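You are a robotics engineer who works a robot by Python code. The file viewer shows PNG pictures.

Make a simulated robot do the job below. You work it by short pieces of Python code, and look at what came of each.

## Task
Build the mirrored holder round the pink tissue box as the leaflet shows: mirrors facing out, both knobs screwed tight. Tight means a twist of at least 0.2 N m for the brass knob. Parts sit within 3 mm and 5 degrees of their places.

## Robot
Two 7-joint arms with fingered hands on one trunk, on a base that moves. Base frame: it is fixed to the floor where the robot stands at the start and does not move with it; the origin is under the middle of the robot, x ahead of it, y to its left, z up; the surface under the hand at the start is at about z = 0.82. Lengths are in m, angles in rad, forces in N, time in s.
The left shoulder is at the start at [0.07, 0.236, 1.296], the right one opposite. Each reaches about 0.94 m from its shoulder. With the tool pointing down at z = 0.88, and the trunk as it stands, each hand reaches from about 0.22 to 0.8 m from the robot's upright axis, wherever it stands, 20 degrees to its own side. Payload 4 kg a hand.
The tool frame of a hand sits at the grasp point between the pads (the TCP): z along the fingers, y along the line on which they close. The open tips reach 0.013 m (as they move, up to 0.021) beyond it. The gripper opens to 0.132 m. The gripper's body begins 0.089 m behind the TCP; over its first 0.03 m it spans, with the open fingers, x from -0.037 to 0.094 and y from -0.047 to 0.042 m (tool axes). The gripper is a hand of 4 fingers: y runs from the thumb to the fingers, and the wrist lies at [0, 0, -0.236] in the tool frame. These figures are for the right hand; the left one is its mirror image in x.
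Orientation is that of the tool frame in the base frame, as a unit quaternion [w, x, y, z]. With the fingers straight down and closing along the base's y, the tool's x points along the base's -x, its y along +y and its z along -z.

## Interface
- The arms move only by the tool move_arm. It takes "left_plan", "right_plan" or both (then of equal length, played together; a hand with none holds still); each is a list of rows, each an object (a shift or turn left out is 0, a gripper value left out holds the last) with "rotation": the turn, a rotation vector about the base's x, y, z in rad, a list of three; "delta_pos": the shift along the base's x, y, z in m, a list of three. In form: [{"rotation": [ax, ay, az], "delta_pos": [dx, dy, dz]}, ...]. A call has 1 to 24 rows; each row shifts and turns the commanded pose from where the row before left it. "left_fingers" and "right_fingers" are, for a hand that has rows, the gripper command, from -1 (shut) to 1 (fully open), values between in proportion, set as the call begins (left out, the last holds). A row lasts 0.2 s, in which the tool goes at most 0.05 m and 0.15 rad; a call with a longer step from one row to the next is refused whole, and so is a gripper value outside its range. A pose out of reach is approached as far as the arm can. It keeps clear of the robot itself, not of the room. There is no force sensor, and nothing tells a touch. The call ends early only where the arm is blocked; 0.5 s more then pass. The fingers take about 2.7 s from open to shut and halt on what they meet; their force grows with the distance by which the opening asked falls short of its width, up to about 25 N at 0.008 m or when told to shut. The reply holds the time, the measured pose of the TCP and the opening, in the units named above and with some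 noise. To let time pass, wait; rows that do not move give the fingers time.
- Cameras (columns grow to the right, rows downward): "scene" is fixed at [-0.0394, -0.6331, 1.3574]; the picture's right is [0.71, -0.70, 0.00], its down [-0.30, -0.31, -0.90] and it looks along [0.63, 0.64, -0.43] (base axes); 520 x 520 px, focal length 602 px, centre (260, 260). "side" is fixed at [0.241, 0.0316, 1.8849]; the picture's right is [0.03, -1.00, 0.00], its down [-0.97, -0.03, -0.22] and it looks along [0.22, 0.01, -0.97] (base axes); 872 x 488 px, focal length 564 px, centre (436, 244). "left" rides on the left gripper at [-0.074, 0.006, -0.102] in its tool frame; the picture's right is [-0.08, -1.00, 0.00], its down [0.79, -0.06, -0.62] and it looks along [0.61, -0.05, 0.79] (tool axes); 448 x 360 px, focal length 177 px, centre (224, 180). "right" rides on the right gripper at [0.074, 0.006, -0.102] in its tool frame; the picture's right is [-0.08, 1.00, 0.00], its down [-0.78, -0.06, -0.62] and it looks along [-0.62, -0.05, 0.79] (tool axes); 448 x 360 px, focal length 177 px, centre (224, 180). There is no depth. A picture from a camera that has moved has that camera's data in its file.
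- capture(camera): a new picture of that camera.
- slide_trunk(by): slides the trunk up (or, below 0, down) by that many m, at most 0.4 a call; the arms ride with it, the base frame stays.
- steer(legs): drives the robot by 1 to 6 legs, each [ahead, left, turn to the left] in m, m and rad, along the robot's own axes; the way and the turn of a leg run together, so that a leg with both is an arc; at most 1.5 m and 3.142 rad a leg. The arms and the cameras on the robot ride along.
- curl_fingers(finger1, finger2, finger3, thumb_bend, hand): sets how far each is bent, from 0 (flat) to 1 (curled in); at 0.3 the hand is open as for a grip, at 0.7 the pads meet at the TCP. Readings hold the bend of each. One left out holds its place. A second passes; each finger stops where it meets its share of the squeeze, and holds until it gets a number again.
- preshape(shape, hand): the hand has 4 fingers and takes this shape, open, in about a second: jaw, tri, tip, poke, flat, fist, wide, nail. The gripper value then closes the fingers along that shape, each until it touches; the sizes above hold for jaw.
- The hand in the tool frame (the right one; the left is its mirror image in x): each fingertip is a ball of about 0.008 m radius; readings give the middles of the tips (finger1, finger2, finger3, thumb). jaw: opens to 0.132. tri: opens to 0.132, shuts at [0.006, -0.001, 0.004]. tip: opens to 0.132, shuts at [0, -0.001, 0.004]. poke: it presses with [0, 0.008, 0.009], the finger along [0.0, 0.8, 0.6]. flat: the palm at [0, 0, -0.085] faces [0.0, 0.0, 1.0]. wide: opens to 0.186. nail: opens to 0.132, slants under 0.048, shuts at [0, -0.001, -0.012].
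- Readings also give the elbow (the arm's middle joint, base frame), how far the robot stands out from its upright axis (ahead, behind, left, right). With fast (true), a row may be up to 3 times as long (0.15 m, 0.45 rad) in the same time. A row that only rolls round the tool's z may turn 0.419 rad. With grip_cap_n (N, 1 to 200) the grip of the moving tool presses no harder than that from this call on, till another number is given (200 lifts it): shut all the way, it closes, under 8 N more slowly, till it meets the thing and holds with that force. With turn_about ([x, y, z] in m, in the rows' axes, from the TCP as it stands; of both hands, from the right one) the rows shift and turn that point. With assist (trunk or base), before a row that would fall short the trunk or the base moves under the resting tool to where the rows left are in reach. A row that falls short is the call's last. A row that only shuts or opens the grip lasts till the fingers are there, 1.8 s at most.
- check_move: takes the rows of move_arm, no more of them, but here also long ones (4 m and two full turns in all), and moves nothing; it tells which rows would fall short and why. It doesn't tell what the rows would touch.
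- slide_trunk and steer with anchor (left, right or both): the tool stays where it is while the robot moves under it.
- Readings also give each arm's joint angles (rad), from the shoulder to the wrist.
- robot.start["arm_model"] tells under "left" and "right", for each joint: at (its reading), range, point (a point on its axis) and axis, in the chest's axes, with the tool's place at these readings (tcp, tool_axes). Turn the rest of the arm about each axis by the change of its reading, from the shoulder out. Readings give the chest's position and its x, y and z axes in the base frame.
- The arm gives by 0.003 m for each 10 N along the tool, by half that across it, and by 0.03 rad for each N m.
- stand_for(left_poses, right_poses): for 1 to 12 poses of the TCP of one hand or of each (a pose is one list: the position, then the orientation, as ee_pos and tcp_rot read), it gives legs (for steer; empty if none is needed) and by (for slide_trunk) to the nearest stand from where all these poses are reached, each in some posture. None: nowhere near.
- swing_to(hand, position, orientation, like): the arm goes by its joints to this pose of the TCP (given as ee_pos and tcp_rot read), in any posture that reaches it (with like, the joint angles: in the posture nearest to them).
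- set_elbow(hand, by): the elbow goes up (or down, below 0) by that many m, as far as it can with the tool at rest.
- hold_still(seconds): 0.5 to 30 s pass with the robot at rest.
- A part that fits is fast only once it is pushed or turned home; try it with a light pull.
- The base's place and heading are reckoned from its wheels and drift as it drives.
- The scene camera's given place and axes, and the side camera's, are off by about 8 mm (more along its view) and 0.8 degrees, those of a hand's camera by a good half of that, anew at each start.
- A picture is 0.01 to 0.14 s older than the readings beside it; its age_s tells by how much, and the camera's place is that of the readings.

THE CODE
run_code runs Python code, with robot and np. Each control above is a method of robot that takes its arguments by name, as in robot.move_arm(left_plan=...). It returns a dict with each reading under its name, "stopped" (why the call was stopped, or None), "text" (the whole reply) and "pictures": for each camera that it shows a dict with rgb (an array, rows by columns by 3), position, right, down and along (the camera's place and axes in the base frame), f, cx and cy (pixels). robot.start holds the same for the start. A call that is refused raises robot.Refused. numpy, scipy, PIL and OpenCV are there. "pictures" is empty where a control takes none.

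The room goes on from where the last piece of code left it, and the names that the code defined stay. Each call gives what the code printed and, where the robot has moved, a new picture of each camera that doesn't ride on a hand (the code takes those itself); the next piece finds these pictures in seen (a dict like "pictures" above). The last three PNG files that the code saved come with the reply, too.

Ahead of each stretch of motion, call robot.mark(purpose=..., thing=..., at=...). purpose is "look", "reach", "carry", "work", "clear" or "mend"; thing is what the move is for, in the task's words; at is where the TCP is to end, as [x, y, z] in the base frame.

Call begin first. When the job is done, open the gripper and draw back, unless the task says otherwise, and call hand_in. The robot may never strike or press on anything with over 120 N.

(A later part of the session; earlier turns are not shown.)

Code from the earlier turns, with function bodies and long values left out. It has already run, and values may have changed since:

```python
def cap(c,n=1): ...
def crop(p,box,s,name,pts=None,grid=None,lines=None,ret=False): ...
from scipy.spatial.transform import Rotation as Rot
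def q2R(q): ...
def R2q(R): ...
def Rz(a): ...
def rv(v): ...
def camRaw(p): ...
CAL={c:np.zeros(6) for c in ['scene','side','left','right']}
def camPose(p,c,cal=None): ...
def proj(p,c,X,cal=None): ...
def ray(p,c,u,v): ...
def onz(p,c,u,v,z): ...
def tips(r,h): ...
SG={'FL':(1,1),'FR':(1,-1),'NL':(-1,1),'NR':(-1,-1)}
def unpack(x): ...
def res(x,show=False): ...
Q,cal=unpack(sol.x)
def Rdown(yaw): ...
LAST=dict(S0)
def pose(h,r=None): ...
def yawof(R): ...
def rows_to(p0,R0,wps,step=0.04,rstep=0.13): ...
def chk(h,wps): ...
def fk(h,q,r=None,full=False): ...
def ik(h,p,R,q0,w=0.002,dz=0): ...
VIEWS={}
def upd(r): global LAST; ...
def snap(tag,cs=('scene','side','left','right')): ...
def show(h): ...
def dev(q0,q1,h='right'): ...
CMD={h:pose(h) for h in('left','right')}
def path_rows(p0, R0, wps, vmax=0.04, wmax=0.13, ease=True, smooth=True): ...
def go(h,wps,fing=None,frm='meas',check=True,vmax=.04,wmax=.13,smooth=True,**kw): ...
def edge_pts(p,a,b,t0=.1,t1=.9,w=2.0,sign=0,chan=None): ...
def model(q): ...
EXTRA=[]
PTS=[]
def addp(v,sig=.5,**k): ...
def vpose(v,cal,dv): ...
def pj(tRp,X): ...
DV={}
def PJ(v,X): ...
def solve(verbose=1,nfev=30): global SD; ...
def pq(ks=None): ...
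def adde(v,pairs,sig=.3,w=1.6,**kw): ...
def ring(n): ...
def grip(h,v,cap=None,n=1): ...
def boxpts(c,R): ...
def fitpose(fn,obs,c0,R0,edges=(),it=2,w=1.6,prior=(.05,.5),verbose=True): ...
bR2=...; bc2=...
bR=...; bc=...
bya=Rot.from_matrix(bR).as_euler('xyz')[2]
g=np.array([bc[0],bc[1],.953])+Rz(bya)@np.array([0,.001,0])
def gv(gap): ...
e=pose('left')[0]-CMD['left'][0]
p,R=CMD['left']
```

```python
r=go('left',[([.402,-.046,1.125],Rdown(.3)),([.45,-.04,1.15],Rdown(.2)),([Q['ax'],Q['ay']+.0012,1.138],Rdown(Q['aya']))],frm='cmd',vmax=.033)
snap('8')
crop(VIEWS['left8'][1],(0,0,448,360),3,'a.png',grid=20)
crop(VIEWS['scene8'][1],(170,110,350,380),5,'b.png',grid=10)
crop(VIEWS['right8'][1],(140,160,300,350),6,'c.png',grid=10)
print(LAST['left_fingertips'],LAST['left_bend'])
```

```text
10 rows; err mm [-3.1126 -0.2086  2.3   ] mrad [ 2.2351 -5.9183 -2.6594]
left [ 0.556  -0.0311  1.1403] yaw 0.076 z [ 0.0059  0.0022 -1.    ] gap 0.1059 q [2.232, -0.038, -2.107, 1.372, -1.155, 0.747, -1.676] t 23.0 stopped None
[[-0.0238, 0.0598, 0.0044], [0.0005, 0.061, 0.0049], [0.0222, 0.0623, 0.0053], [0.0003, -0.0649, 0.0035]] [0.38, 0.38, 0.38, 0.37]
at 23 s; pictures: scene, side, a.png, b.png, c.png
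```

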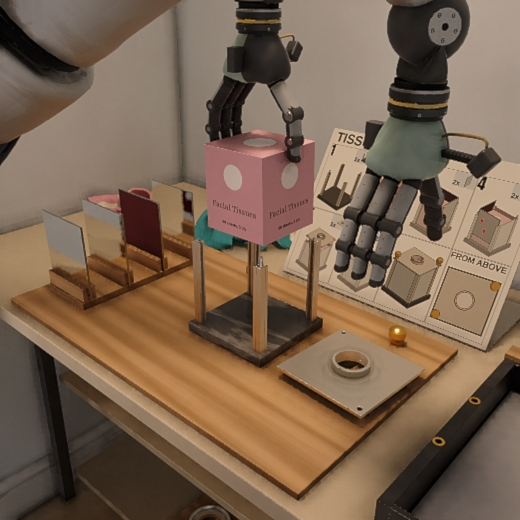

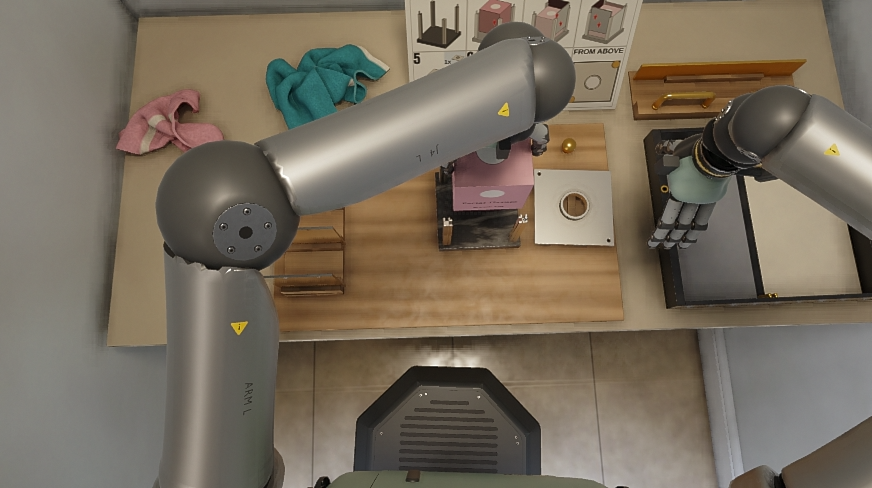

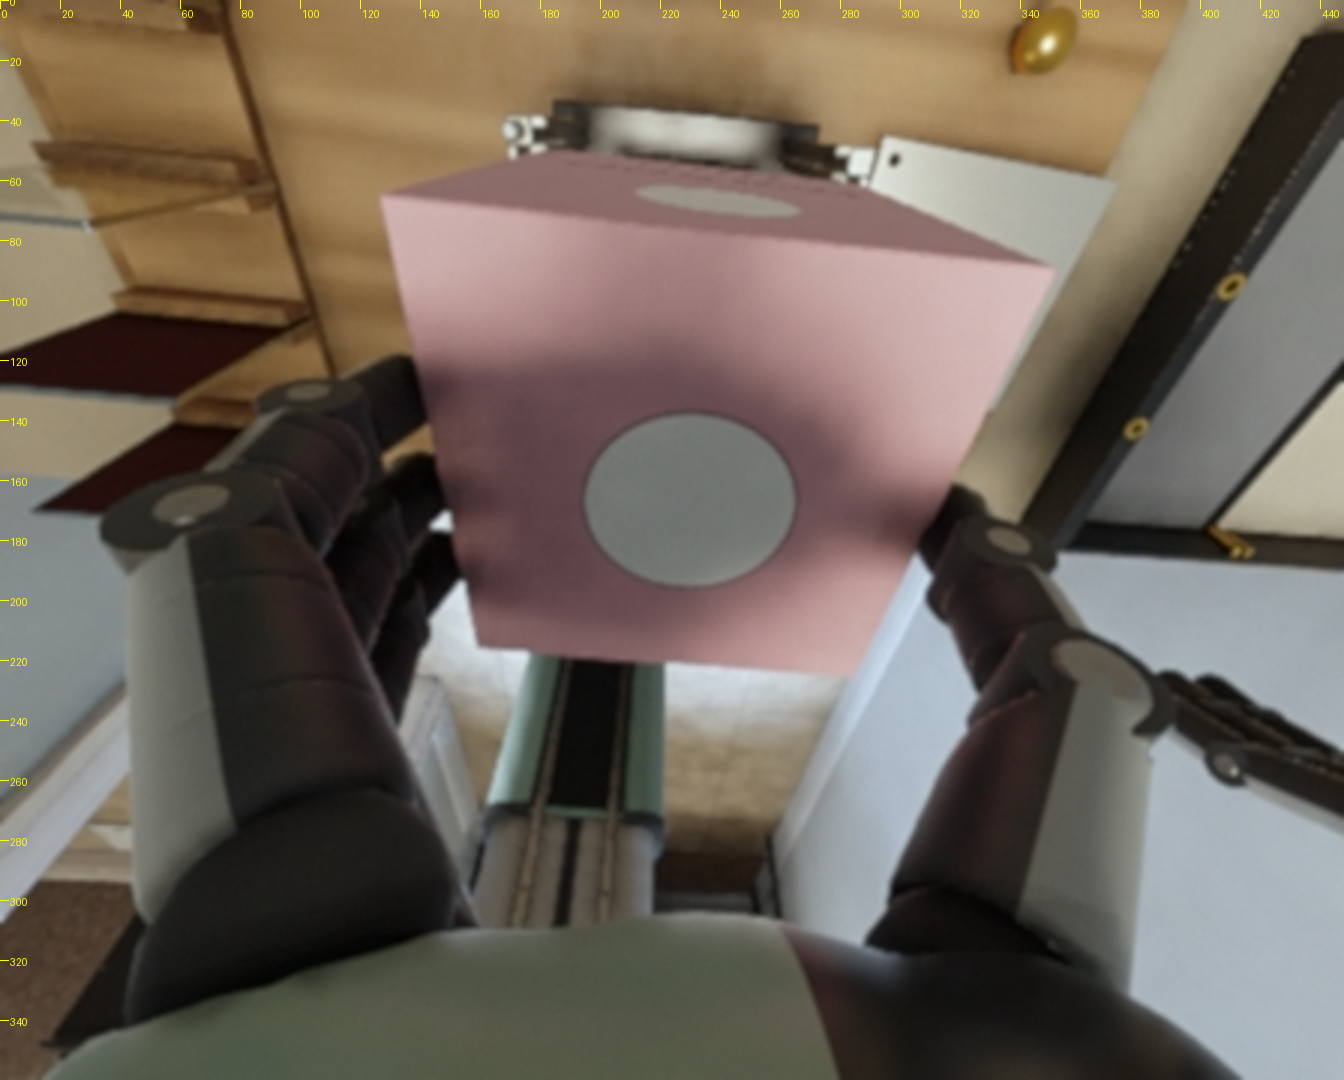

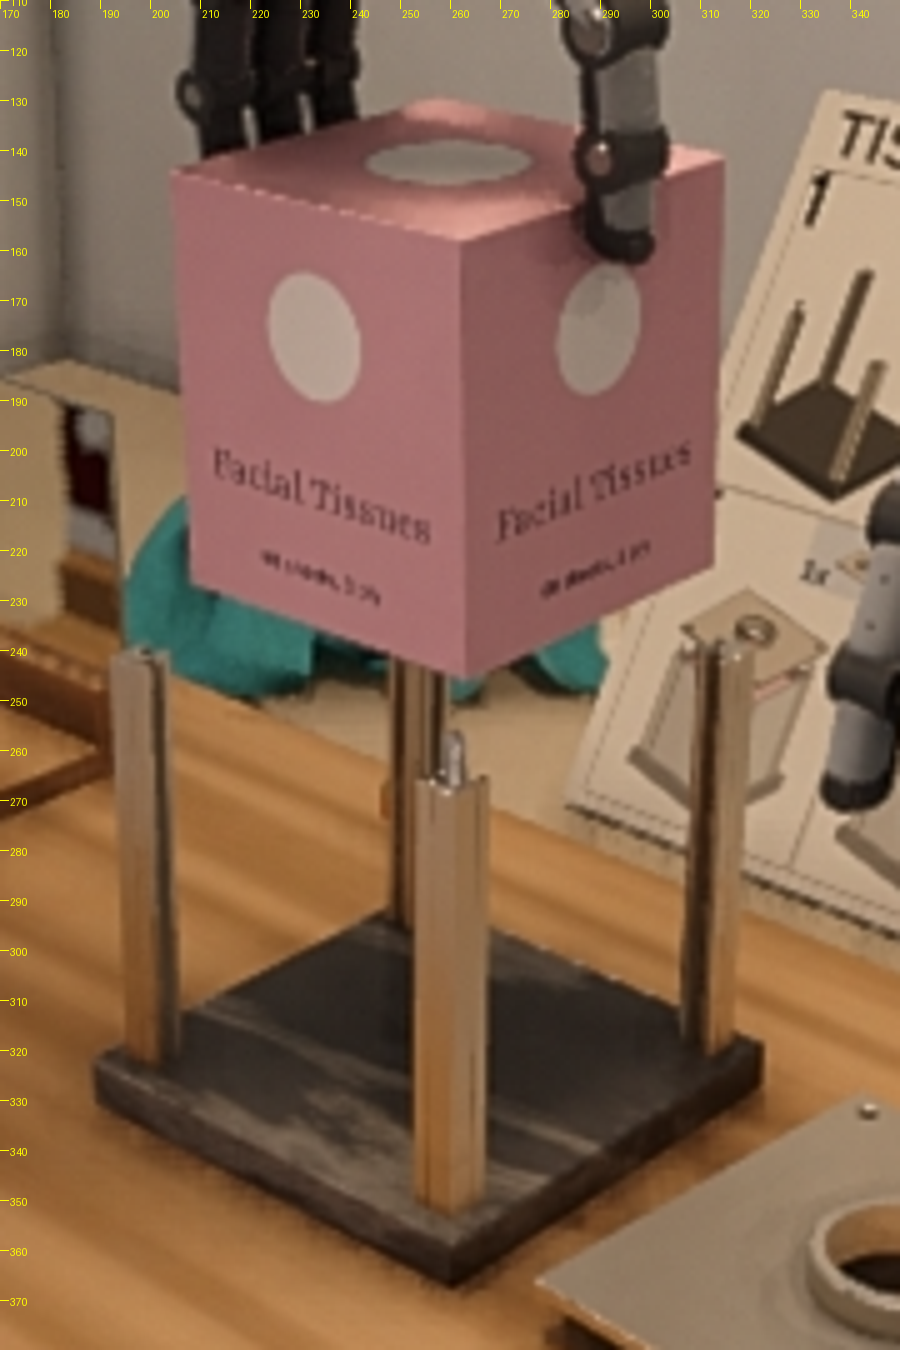

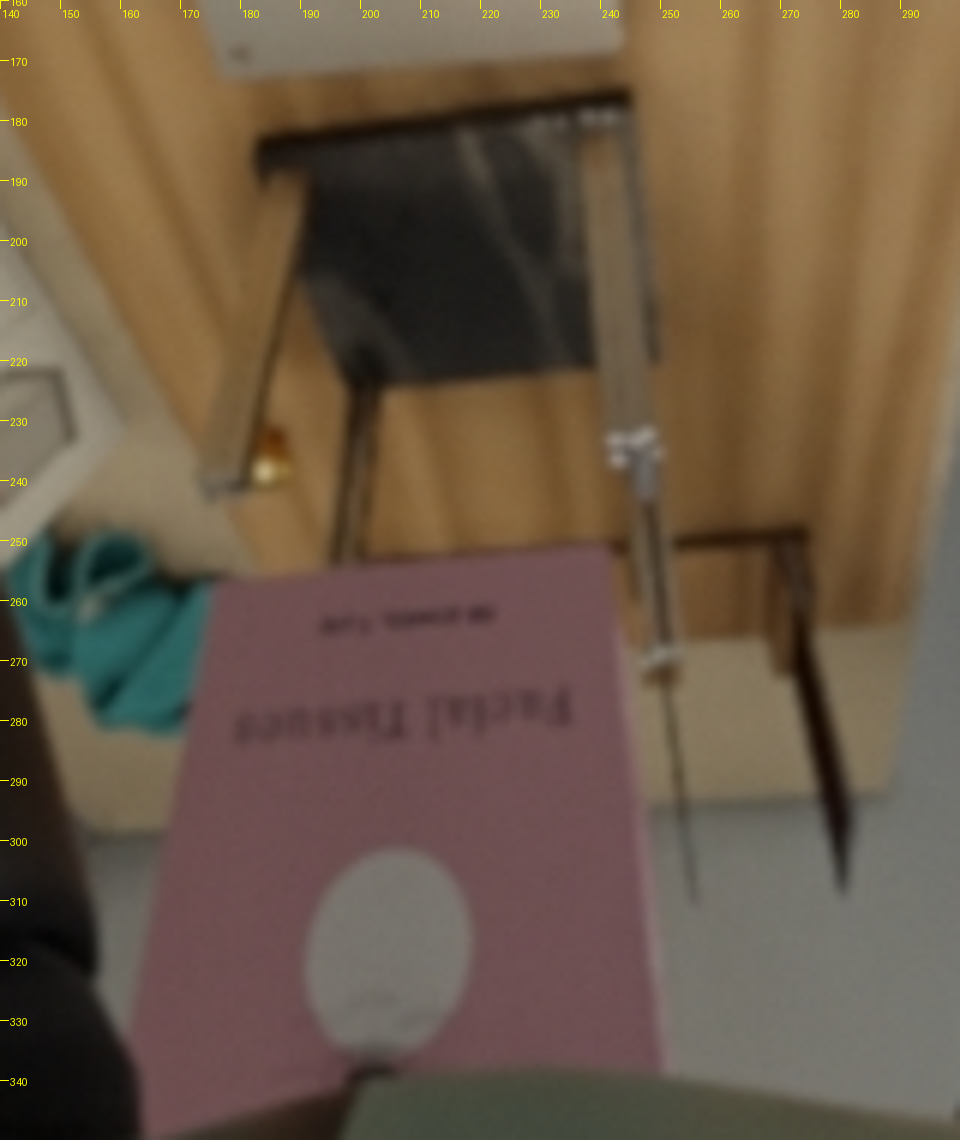

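```python
crop(VIEWS['left8'][1],(160,25,305,75),10,'a.png',grid=5)
crop(VIEWS['left7'][1],(390,10,448,70),16,'b.png',grid=5)
crop(VIEWS['side8'][1],(425,130,555,260),9,'c.png',grid=5)
```

```text
at 23 s; pictures: a.png, b.png, c.png
```

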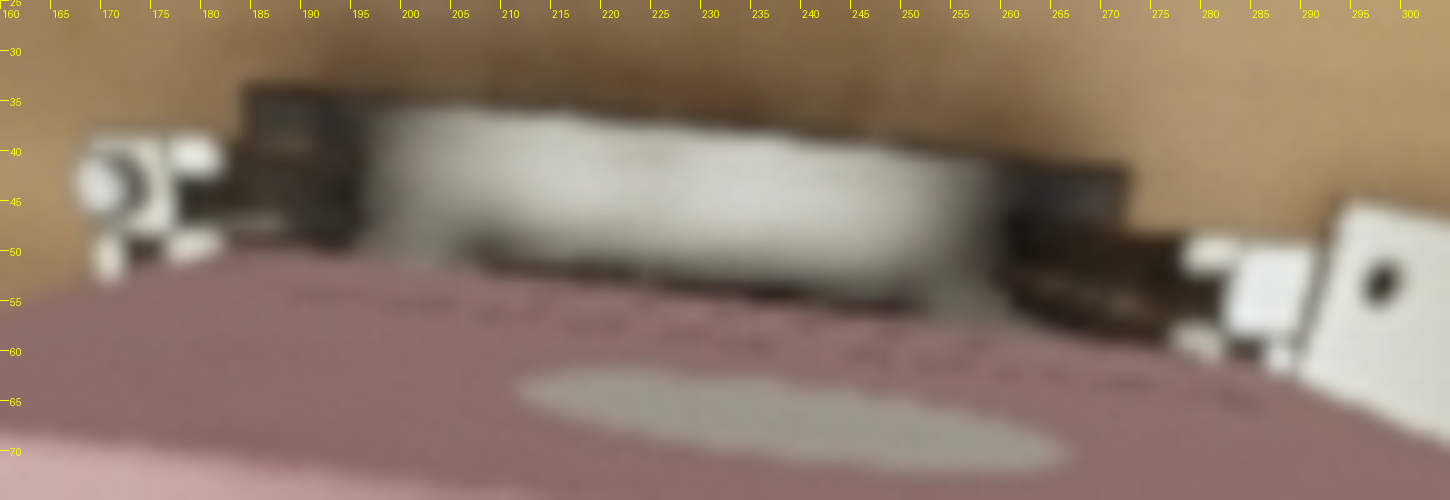

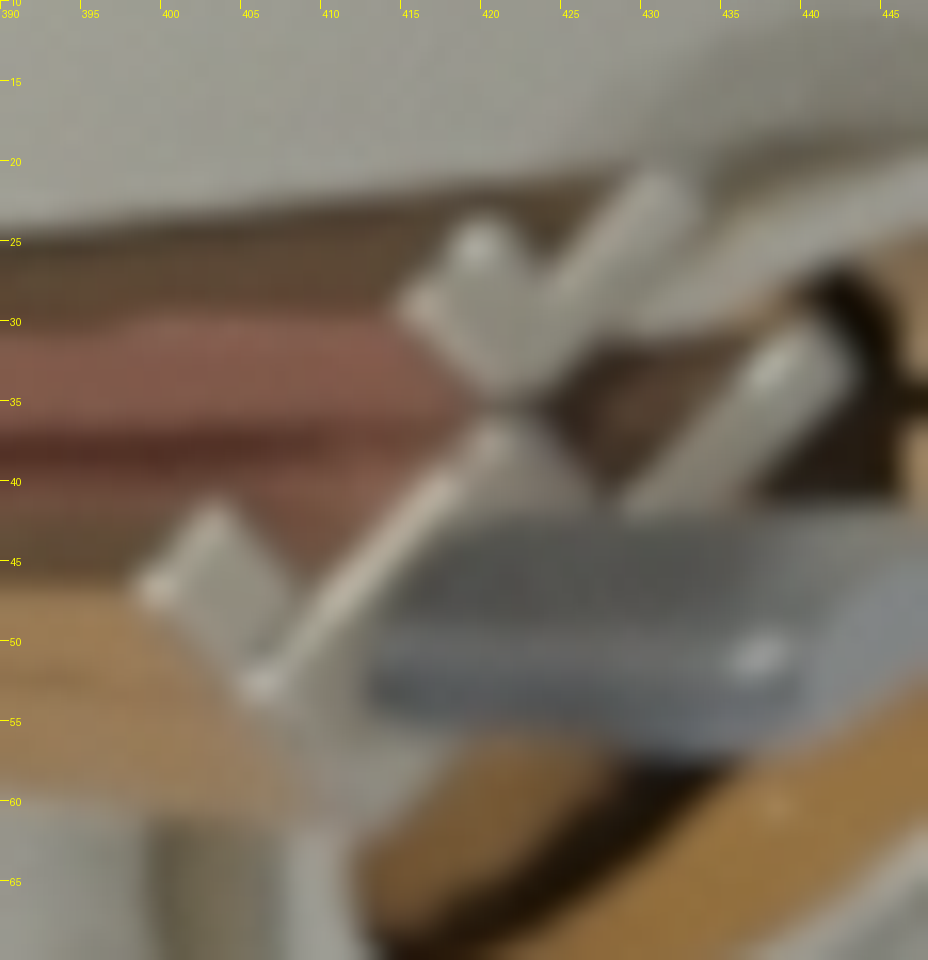

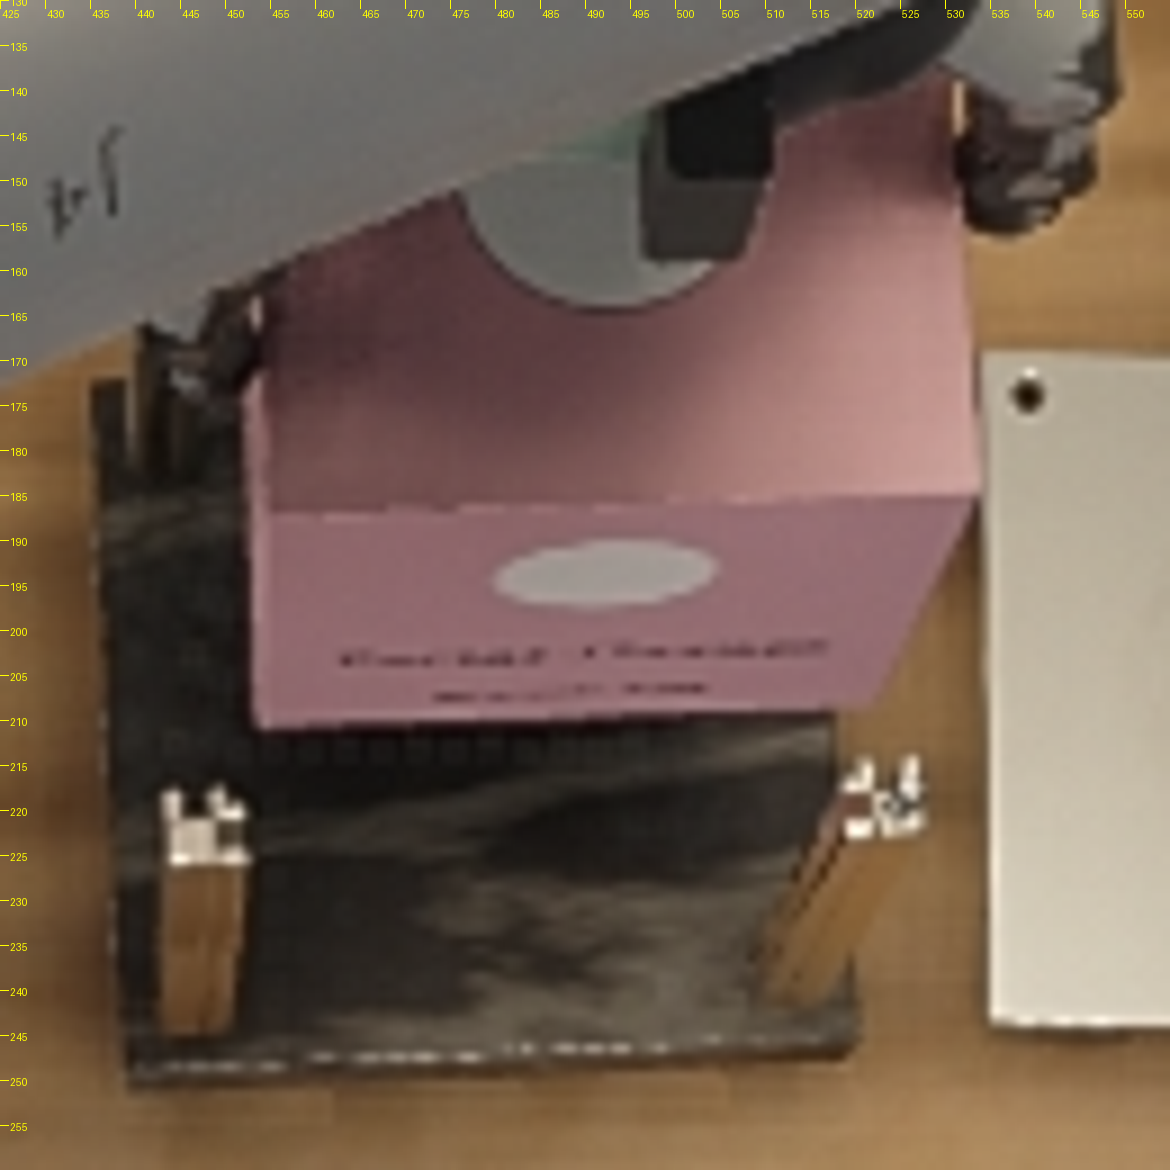

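```python
def addbody(n,fn,c,R):
    for k,v in zip(('x','y','z','rx','ry','rz'),np.r_[c,Rot.from_matrix(R).as_rotvec()]): Q[n+'_'+k]=float(v)
    def f(q,M):
        for k,X in fn(q,np.array([q[n+'_x'],q[n+'_y'],q[n+'_z']]),rv([q[n+'_rx'],q[n+'_ry'],q[n+'_rz']])).items(): M[n+k]=X
    EXTRA.append(f)
def body(n): return np.array([Q[n+'_x'],Q[n+'_y'],Q[n+'_z']]),rv([Q[n+'_rx'],Q[n+'_ry'],Q[n+'_rz']])
def boxq(q,c,R): return {n+k:c+R@np.array([i*q['bw']/2,j*q['bw2']/2,s*q['bh']/2]) for k,(i,j) in SG.items() for n,s in(('t',1),('b',-1))}
addbody('B8',boxq,np.array([.558,-.033,1.085]),Rz(.07))
addp('left8',.5,B8tFL=(127.3,65.3),B8tFR=(351.7,89),B8tNR=(283.7,225.7),B8tNL=(159,215.5),pc1c1FL=(168.7,38.5),stFL=(170,43.6),pc1lFL=(182,38.7),ps1lFL=(182,42.6),ps0lFL=(182.2,48),plc1FL=(169.5,53.2),pc1c1FR=(291.5,49.5),pc1lFR=(278.7,48.2),ps1lFR=(278,52),ps0lFR=(277.2,57),pc0s0FR=(282.3,58),atFL=(184.2,33.6),atFR=(273.4,41.7),ltFL=(294.5,45),lhFL=(298.2,53.2),ltFR=(372,61),M4R=(30,75.5))
addp('left7',.6,pc1lNR=(398,47),ps1lNR=(403.3,41),ps0lNR=(414.3,29),pi0lNR=(420,23),pli0NR=(430.5,20.3),pls1NR=(440.5,29.3),plc1NR=(444,33.5),ps0c0NR=(421,35.6),ltNL=(332,71.3),lhNR=(397,124.7),ltNR=(393.7,133.3))
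addp('scene8',.5,B8tNL=(204,144),B8tNR=(262,158),B8tFR=(314.8,141.6),B8bNL=(208.4,226.4),B8bNR=(263.6,246),B8bFR=(312.6,223),atNL=(188.7,323),pc1c1NL=(192.3,242),plc1FR=(320.3,240))
addp('side8',.5,B8tNL=(454.8,187),B8tNR=(534,184.7),B8bNL=(453.3,211),B8bNR=(521.5,208.5),pc1c1NL=(443.6,226),pc1lNL=(452.6,225.8),plc1NL=(443,217.3),pc1c1NR=(527.6,222.6),pc1lNR=(519,223),plc1NR=(527.1,214))
addp('right8',.5,B8bFR=(176,256.7),B8bNR=(241.3,250.3))
PTS[:]=[o for o in PTS if (o[0],o[1]) not in(('scene8','plc1FR'),('left2','bbFL'),('left2','bbFR'))]
solve(0)
adde('left8',ring('B8t')+['atFL atFR .2 .8','ltFL ltFR'])
adde('scene8',['B8tNL B8bNL','B8tFR B8bFR','B8bNL B8bNR','B8bNR B8bFR','B8tNL B8tNR','B8tNR B8bNR','atFL atFR .15 .8','atNL atFL .25 .85'])
adde('side8',['B8bNL B8bNR','B8tNR B8bNR','B8tNL B8tNR'])
adde('right8',['B8bFR B8bNR','B8bFR B8tFR .1 .6','atFL atNL .25 .7'])
solve(); pq(); print(CAL); print(DV)
def rel_base(c,R):
    A=Rz(Q['aya']); return A.T@(c-[Q['ax'],Q['ay'],0]),Rot.from_matrix(A.T@R).as_rotvec()
c,R=body('B8'); print('box rel',rel_base(c,R)); print('bottom',rel_base(c+R@[0,0,-Q['bh']/2],R)[0])
```

```text
left0 rms 0.56 {'bbNL': (0.5, 1.0), 'abFL': (-0.7, -1.0), 'abNL': (-1.2, -1.4)}
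left2 rms 0.45 {'pc0s0NR': (-1.3, -0.7), 'pc0s1NR': (-1.0, -0.4), 'btNR': (-0.2, 1.0), 'atNL': (0.1, -1.2)}
left7 rms 0.52 {'pli0NR': (0.6, -0.8), 'pls1NR': (-0.8, 0.5), 'plc1NR': (-1.5, -0.4)}
left8 rms 8.24 {'B8tNR': (0.9, -0.1), 'B8tNL': (0.2, 0.9), 'ps1lFR': (0.7, -0.9), 'M4R': (-1.0, -53.3)}
right0 rms 0.29 {}
right1 rms 0.51 {'abFR': (0.1, -1.7), 'abNR': (-0.1, -1.4), 'dNR': (0.9, -0.1)}
right8 rms 0.17 {}
scene0 rms 1.28 {'bbNR': (-0.0, 0.9), 'ltNL': (-1.0, 0.4), 'M4L': (-0.3, 5.3), 'M4R': (-0.3, 6.9)}
scene8 rms 0.41 {'atNL': (-0.1, -1.1)}
side0 rms 3.13 {'M4R': (16.3, 13.4)}
side8 rms 0.25 {}
tip ('scene0', 'right', 1) [-1.1699  0.6016]
tip ('scene0', 'right', 2) [-1.0601 -0.3915]
tip ('scene0', 'right', 3) [-1.092  -0.9162]
  edge side1 atFL atFR [-0.4  0.5 -0.3 -0. ]
  edge side1 atFR atNR [-0.3 -0.4 -0.5]
  edge side1 atNL atFL [-0.2 -0.6 -0.3 -0.3 -0.3 -0.3]
  edge left2 btNR btNL [ 0.5  0.4  0.5 -0.5 -0.5 -0.4]
  edge left2 btNL btFL [ 0.1 -0.6  0.6 -0.2 -0.1 -0.1]
  edge left2 atNL atNR [-0.3 -0.  -0.1 -0.1 -0.3 -0.7]
  edge right1 btFR btNR [-0.4 -0.4 -0.4 -0.5]
  edge right1 btNR bbNR [ 0.5  1.2 -0.3]
  edge left8 B8tFR B8tNR [-0.6 -0.2 -0.2]
  edge left8 B8tNR B8tNL [-0.   0.1  0.2 -0.6 -0.7  0.8]
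  edge left8 B8tNL B8tFL [ 1.   0.9 -0.3 -0.2 -0.2]
  edge scene8 B8tNL B8bNL [-0.5 -0.2 -0.2 -0.1 -0.3 -0.3]
  edge scene8 B8tNL B8tNR [-0.2 -0.3 -0.5  0.6]
  edge side8 B8tNL B8tNR [ 0.1 -0.2 -0.1  0.5 -0. ]
  edge right8 B8bFR B8bNR [ 0.3  0.   0.5 -1.5  0.6]
  edge right8 B8bFR B8tFR [ 0.4  0.6 -0.2 -0.3]
zb=0.8343(0.9)  bx=0.4077(0.4)  by=-0.0381(0.6)  bya=0.1667(1.9)  bw=0.1117(0.3)  bh=0.1254(0.4)  ax=0.5588(0.5)  ay=-0.0321(0.5)  aya=0.0746(2.1)  aw=0.1542(0.4)  at=0.0179(0.4)  sp=0.0650(0.2)  sz=0.1738(0.6)  lx=0.5675(0.5)  ly=-0.2174(0.5)  lya=-0.0004(2.0)  lw=0.1500(0.4)  lz=0.0184(0.4)  lh=0.0649(0.3)  mx=0.3994(6.4)  my=0.2713(1.2)  mya=0.0564(3.7)  md=0.0719(4.7)  mw=0.1193(0.6)  mz=0.1505(0.7)  m1=-0.0039(6.3)  m2=0.0032(4.4)  m3=0.0111(6.6)  m4=-0.0052(10.5)  n1=0.0001(0.7)  n2=0.0005(0.7)  n3=0.0005(0.8)  n4=-0.0275(1.7)  d1x=0.3147(1.3)  d1y=0.3440(1.6)  d2x=0.3558(0.9)  d2y=-0.3109(0.8)  d3x=0.7501(1.2)  d3y=-0.2878(0.8)  pz=0.1583(0.6)  c1=0.0698(0.2)  s1=0.0670(0.2)  s0=0.0614(0.2)  i0=0.0587(0.2)  c0=0.0607(0.2)  l=0.0553(0.2)  bw2=0.1113(0.3)  zd=-0.0002(0.5)  B8_x=0.5616(0.5)  B8_y=-0.0341(0.5)  B8_z=1.0817(0.5)  B8_rx=-0.0164(3.1)  B8_ry=-0.0215(2.0)  B8_rz=0.0565(2.2)
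{'scene': array([ 0.0074, -0.006 ,  0.0088,  0.0014, -0.0004, -0.015 ]), 'side': array([-0.0055, -0.0051, -0.0081,  0.0026,  0.0004,  0.0029]), 'left': array([-0.0007,  0.003 , -0.0002,  0.0006, -0.0034,  0.0019]), 'right': array([-0.0006,  0.0037,  0.0085,  0.0032, -0.0057,  0.0042])}
{'left0': array([ 0.0001,  0.    , -0.0002,  0.0034, -0.0007,  0.0006]), 'left2': array([-0.0001, -0.0005,  0.0003, -0.0018,  0.0021,  0.0005]), 'right0': array([-0.0001, -0.0001,  0.    , -0.0046,  0.0001, -0.0003]), 'right1': array([-0.    ,  0.0003,  0.0002,  0.0002,  0.0009, -0.0001]), 'left7': array([ 0.    , -0.    , -0.    , -0.0003,  0.0001, -0.    ]), 'left8': array([-0.    ,  0.0004, -0.    ,  0.0001, -0.0014, -0.0043]), 'right8': array([-0.0001, -0.0001, -0.0002, -0.0003,  0.0004,  0.0001])}
box rel (array([ 0.0026, -0.0022,  1.0817]), array([-0.0172, -0.0209, -0.0182]))
bottom [ 0.0039 -0.0033  1.019 ]
at 23 s; pictures: none, as the robot has not moved
```

```python
PTS[:]=[(o[0],'M3R',o[2],.8) if (o[0],o[1])==('left8','M4R') else o for o in PTS]
for k in 'm1 m2 m3 m4 n1 n2 n3 n4'.split(): Q[k]=0
Q['md']=.08; Q['mx']=.395
solve(0); pq('zb ax ay aya at pz sz bh mx my mya md mw mz m1 m2 m3 m4 n1 n2 n3 n4')
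c,R=body('B8'); print('box rel',rel_base(c,R))
def retarget(h,c,R,c1,R1):
    # command pose that takes a held body from (c,R) to (c1,R1), as a change of the last command
    p,Rt=pose(h); D=R1@R.T; p1=c1+D@(p-c); pc,Rc=CMD[h]
    return pc+(p1-p),D@Rc
p8,R8=pose('left'); inh=(R8.T@(c-p8),R8.T@R); print('in hand',inh[0])
c1=np.array([Q['ax'],Q['ay'],Q['zb']+Q['pz']+.006+Q['bh']/2])
r=go('left',[retarget('left',c,R,c1,Rz(Q['aya']))],frm='cmd',vmax=.012)
snap('9')
def boxnow(tag,edges):
    p,R=pose('left'); c,R=p+R@inh[0],R@inh[1]; print('by hand',rel_base(c,R))
    c,R=fitpose(boxpts,{},c,R,edges=edges,w=2.5,verbose=False); print('seen',rel_base(c,R),'bottom',rel_base(c+R@[0,0,-Q['bh']/2],R)[0]); return c,R
c,R=boxnow('9',{'left9':ring('t'),'scene9':['tNL bNL','tFR bFR','bNL bNR','bNR bFR','tNL tNR','tNR bNR'],'side9':['bNL bNR','tNR bNR','tNL tNR'],'right9':['bFR bNR','bFR tFR .1 .6']})
crop(VIEWS['left9'][1],(140,20,320,100),7,'a.png',grid=5)
crop(VIEWS['scene9'][1],(170,110,350,380),4,'b.png',grid=10)
```

```text
zb=0.8346(0.9)  ax=0.5586(0.5)  ay=-0.0322(0.5)  aya=0.0757(2.1)  at=0.0181(0.4)  pz=0.1581(0.6)  sz=0.1737(0.6)  bh=0.1252(0.4)  mx=0.3950(1.1)  my=0.2710(1.1)  mya=0.0616(3.4)  md=0.0798(0.6)  mw=0.1193(0.6)  mz=0.1501(0.7)  m1=0.0002(0.9)  m2=-0.0002(0.6)  m3=-0.0002(0.7)  m4=0.0002(0.9)  n1=0.0001(0.7)  n2=0.0001(0.6)  n3=-0.0001(0.6)  n4=-0.0001(0.8)
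box rel (array([ 0.0027, -0.0021,  1.0818]), array([-0.0165, -0.0208, -0.0175]))
in hand [-0.0048 -0.0035  0.0586]
3 rows; err mm [-1.356  -0.0518  1.8672] mrad [ 0.4973 -5.4108  1.781 ]
left [ 0.5562 -0.03    1.1195] yaw 0.0979 z [-0.0168  0.0152 -0.9997] gap 0.1059 q [2.196, -0.051, -2.119, 1.363, -1.154, 0.737, -1.656] t 24.0 stopped None
by hand (array([ 0.0017, -0.0001,  1.0608]), array([-0.0018,  0.0006,  0.0046]))
sd [0.1325 0.1361 0.103  4.4507 1.8661 1.9334]
seen (array([-0.0002, -0.    ,  1.0609]), array([-0.0043,  0.0065,  0.0027])) bottom [-0.0006 -0.0003  0.9983]
at 24 s; pictures: scene, side, a.png, b.png
```

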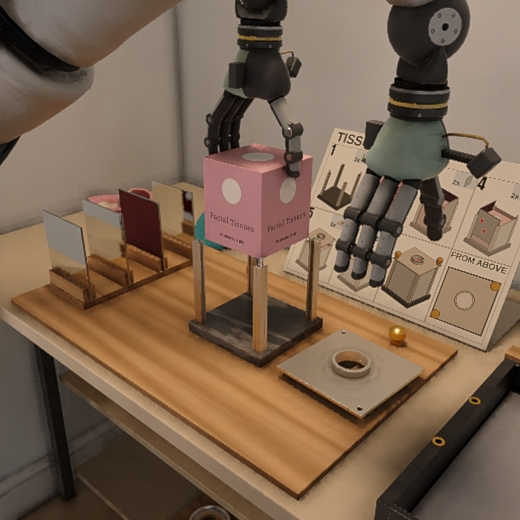

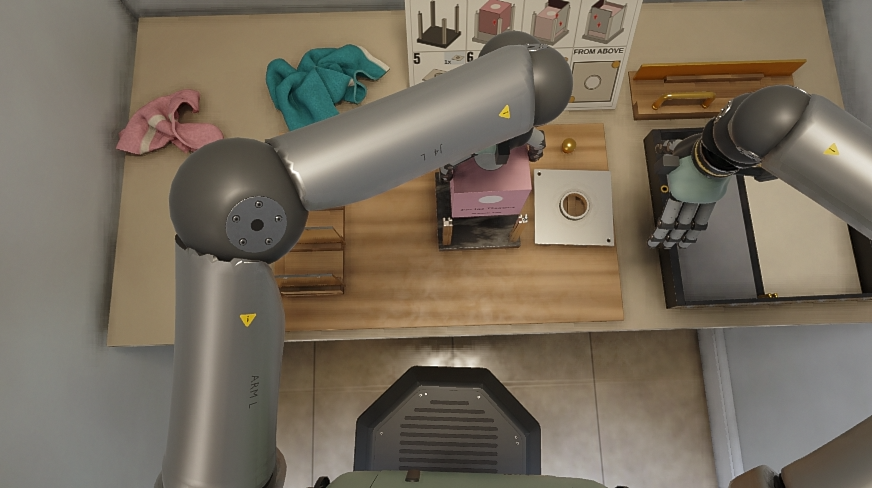

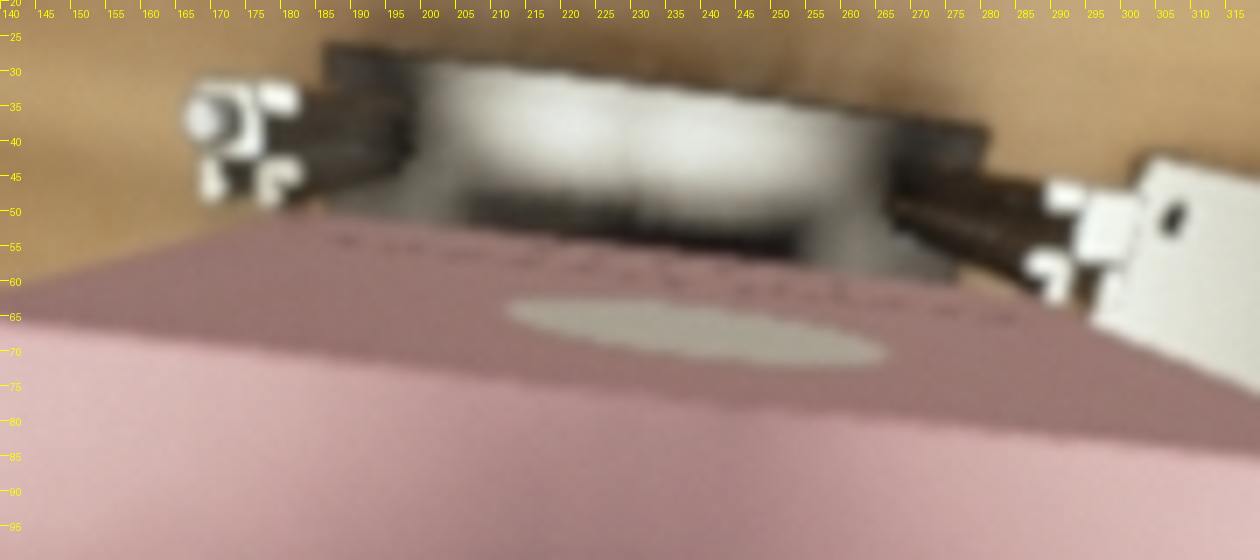

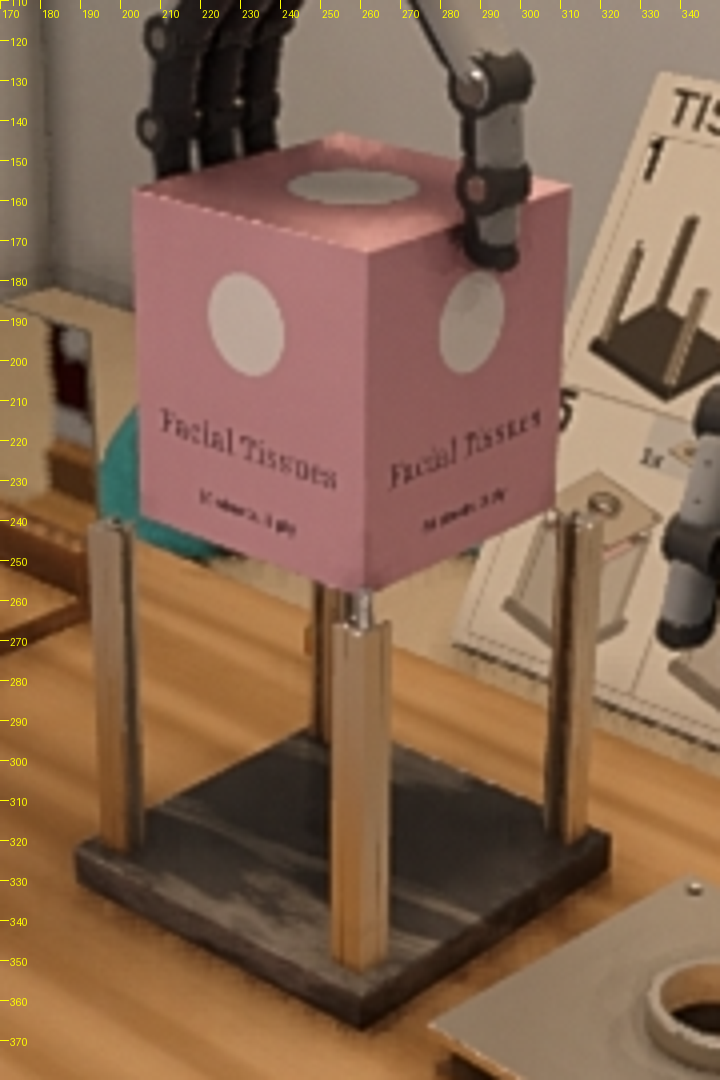

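```python
p9,R9=pose('left'); inh=(R9.T@(c-p9),R9.T@R)
pc,Rc=CMD['left']
rows=[dict(delta_pos=[0,0,-d],rotation=[0,0,0]) for d in(.006,.012,.02,.025,.025,.022,.016,.01,.005,.002)]
r=upd(robot.move_arm(left_plan=rows)); CMD['left']=(pc+[0,0,-.143],Rc); show('left')
snap('10')
c,R=boxnow('10',{'left10':ring('t'),'scene10':['bNL bNR .2 .8','bNR bFR .2 .8','tNL tNR .15 .8','tFL tFR .2 .6','tNL tFL .15 .8'],'right10':['bFR bNR .2 .8']})
crop(VIEWS['left10'][1],(0,0,448,360),3,'a.png',grid=20)
crop(VIEWS['scene10'][1],(170,170,350,380),5,'b.png',grid=10)
```

```text
left [ 0.5549 -0.0286  0.9748] yaw 0.0979 z [-0.0208  0.015  -0.9997] gap 0.1056 q [1.941, -0.063, -2.187, 1.379, -1.021, 0.492, -1.587] t 26.4 stopped None
by hand (array([-0.0016,  0.0015,  0.9162]), array([-0.0042,  0.0105,  0.0027]))
sd [0.1845 0.1972 0.1384 4.9163 2.6543 2.7491]
seen (array([-0.0004,  0.0003,  0.9173]), array([ 0.0139, -0.0021,  0.0041])) bottom [-0.0003  0.0011  0.8547]
at 26 s; pictures: scene, side, a.png, b.png
```

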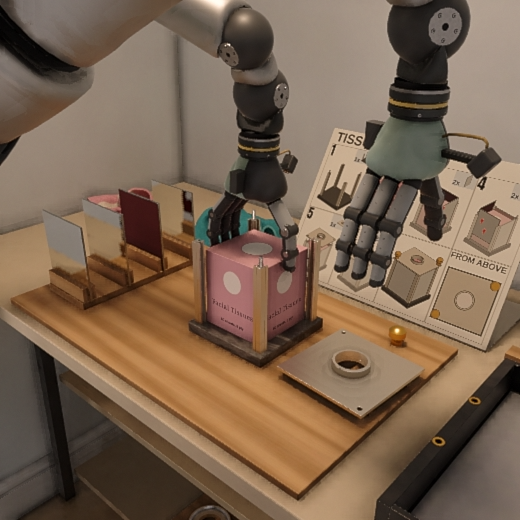

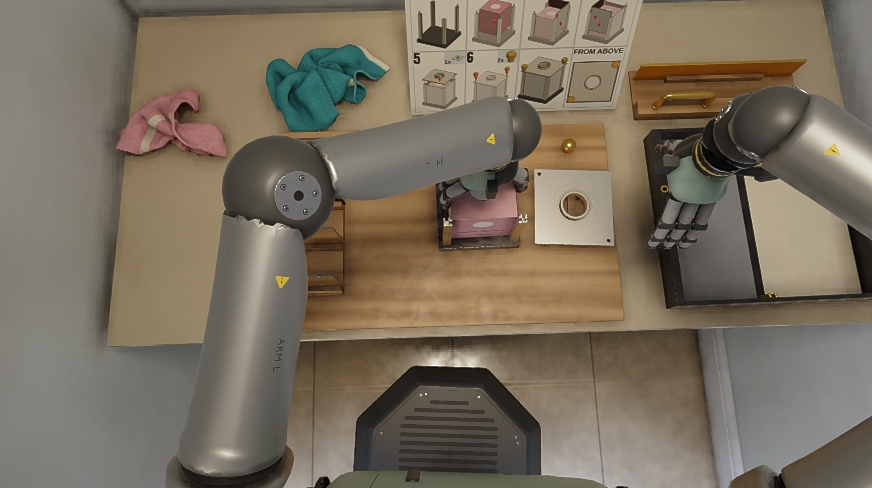

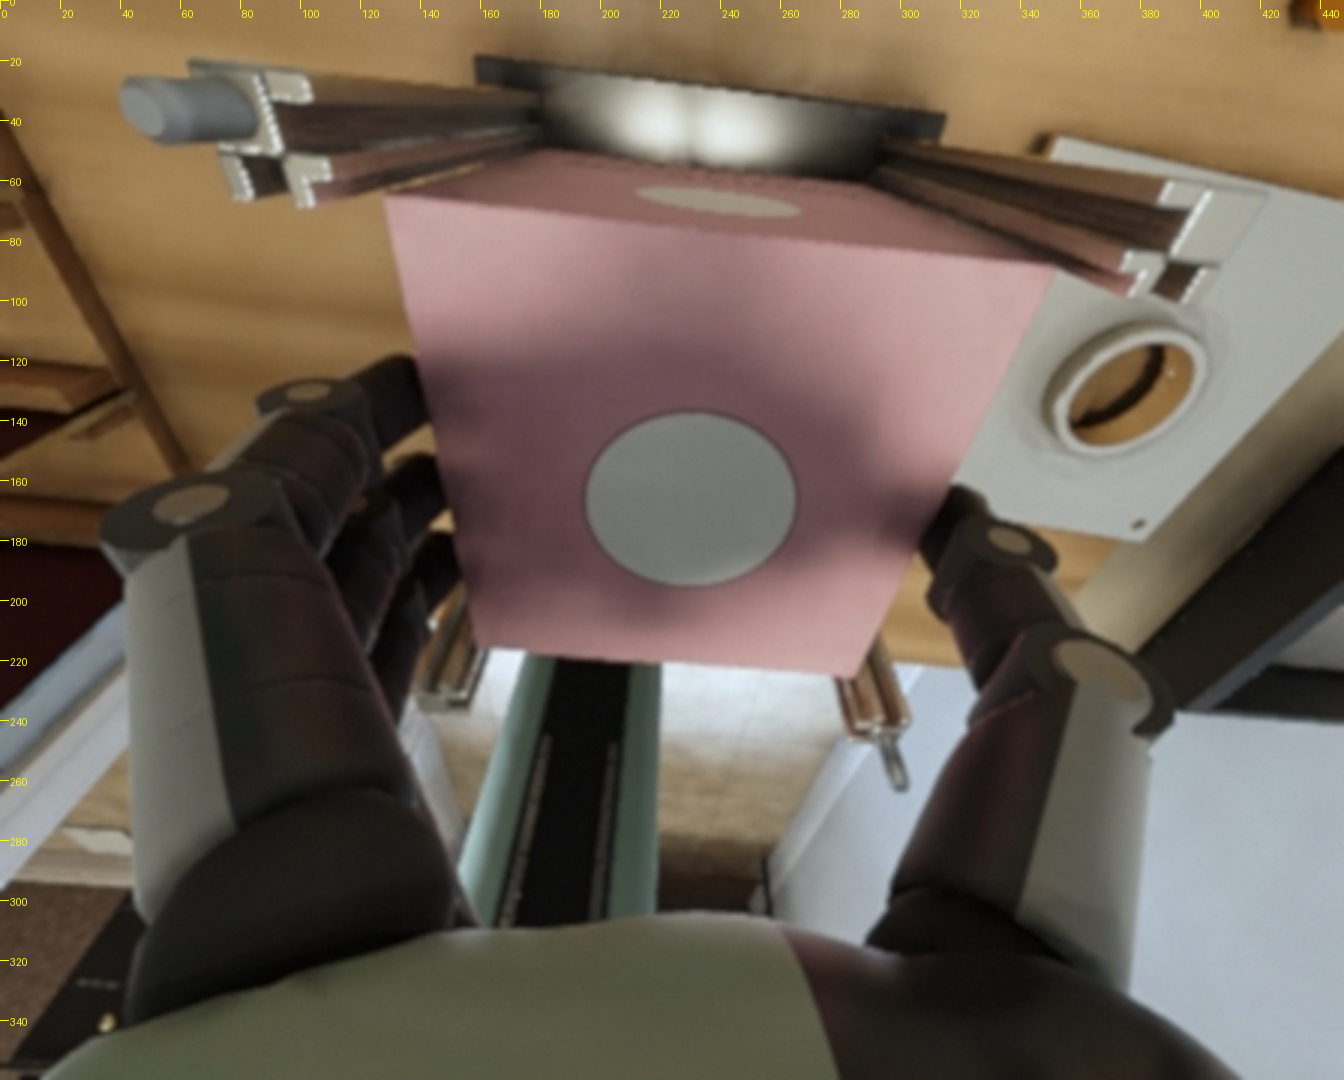

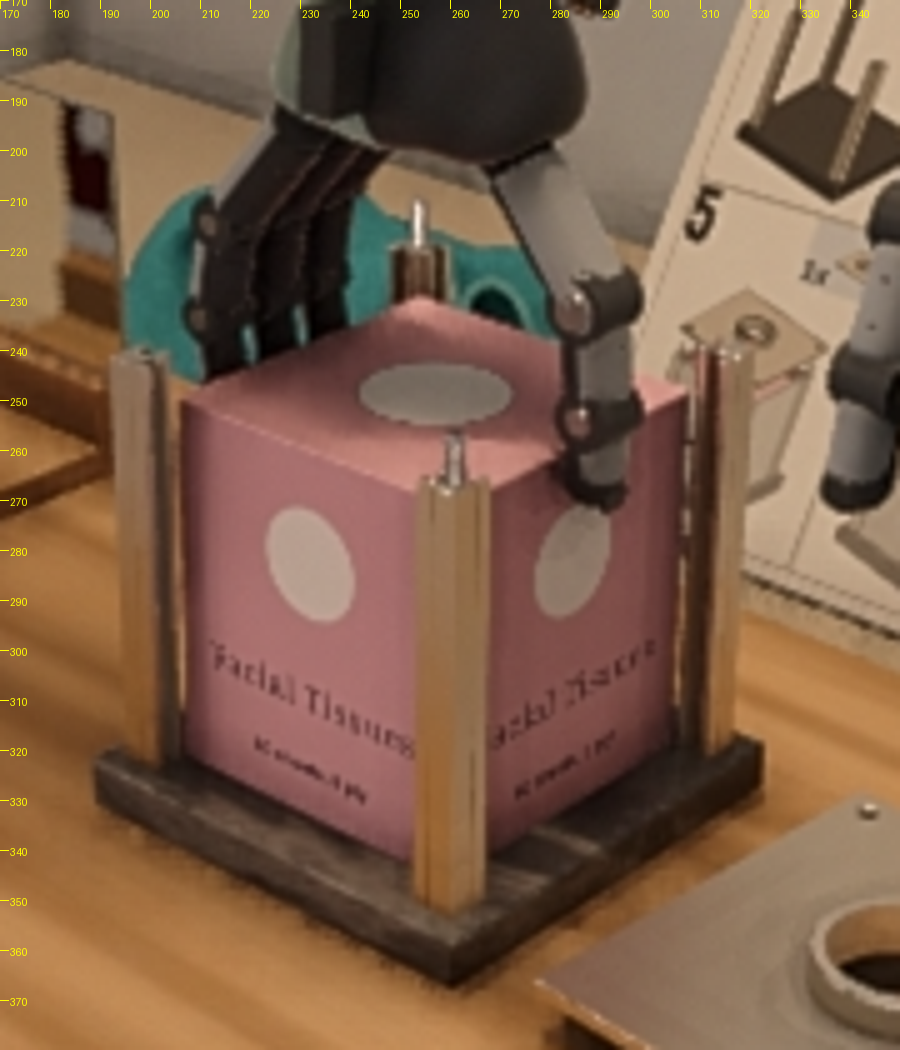

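```python
M=model(Q)
def ov(v,box,s,name,pref,grid=5,M=None):
    M=M or model(Q); crop(VIEWS[v][1],box,s,name,pts=PJ(v,[X for k,X in M.items() if any(k.startswith(p) for p in pref)]),grid=grid)
crop(VIEWS['left10'][1],(35,10,125,80),14,'a.png',grid=5)
crop(VIEWS['left10'][1],(360,45,440,110),15,'b.png',grid=5)
crop(VIEWS['left10'][1],(130,195,315,275),8,'c.png',grid=5)
for k in M:
    if k[0]=='p' or k[:2]=='st': print(k,PJ('left10',M[k])[0].round(1),end='; ')
```

```text
stFL [44.4 35.2]; stFR [438.9  81.3]; stNL [135.8 251.9]; stNR [300.4 262.9]; pc1c1FL [58.2 16.6]; pc1c1FR [424.4  61.2]; pc1c1NL [138.7 237.2]; pc1c1NR [298.2 248.4]; pc1lFL [99.5 21.6]; pc1lFR [389.3  56.9]; pc1lNL [155.9 238.4]; pc1lNR [282.2 247.3]; ps1lFL [102.2  31.7]; ps1lFR [384.5  65.4]; ps1lNL [155.4 236.5]; ps1lNR [283.2 245.6]; ps0lFL [106.9  50. ]; ps0lFR [375.8  81. ]; ps0lNL [154.4 232.7]; ps0lNR [285.1 242.1]; pi0lFL [109.1  58.4]; pi0lFR [371.7  88.2]; pi0lNL [153.9 230.7]; pi0lNR [286.1 240.3]; pli0FL [103.3  67.3]; pli0FR [374.3  97.3]; pli0NL [149.  227.9]; pli0NR [291.4 238.3]; pls0FL [96.5 66.5]; pls0FR [380.3  98. ]; pls0NL [145.5 227.7]; pls0NR [294.6 238.5]; pls1FL [82.7 65. ]; pls1FR [392.2  99.3]; pls1NL [138.5 227.2]; pls1NR [301.1 239. ]; plc1FL [75.6 64.2]; plc1FR [398.2 100. ]; plc1NL [135.  226.9]; plc1NR [304.4 239.2]; pi0i0FL [100.5  57.4]; pi0i0FR [379.2  89. ]; pi0i0NL [149.7 230.4]; pi0i0NR [290.  240.5]; ps0c0FL [92.7 48.3]; ps0c0FR [388.1  82.4]; ps0c0NL [147.7 232.2]; ps0c0NR [291.4 242.5]; ps1c0FL [87.2 29.9]; ps1c0FR [397.4  67. ]; ps1c0NL [148.9 236.1]; ps1c0NR [289.2 246. ]; pc0s0FL [91.5 50.3]; pc0s0FR [388.6  84.4]; pc0s0NL [146.7 231.6]; pc0s0NR [292.4 242.1]; pc0s1FL [77.  48.6]; pc0s1FR [401.   85.8]; pc0s1NL [139.9 231.2]; pc0s1NR [298.8 242.6];
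at 26 s; pictures: a.png, b.png, c.png
```

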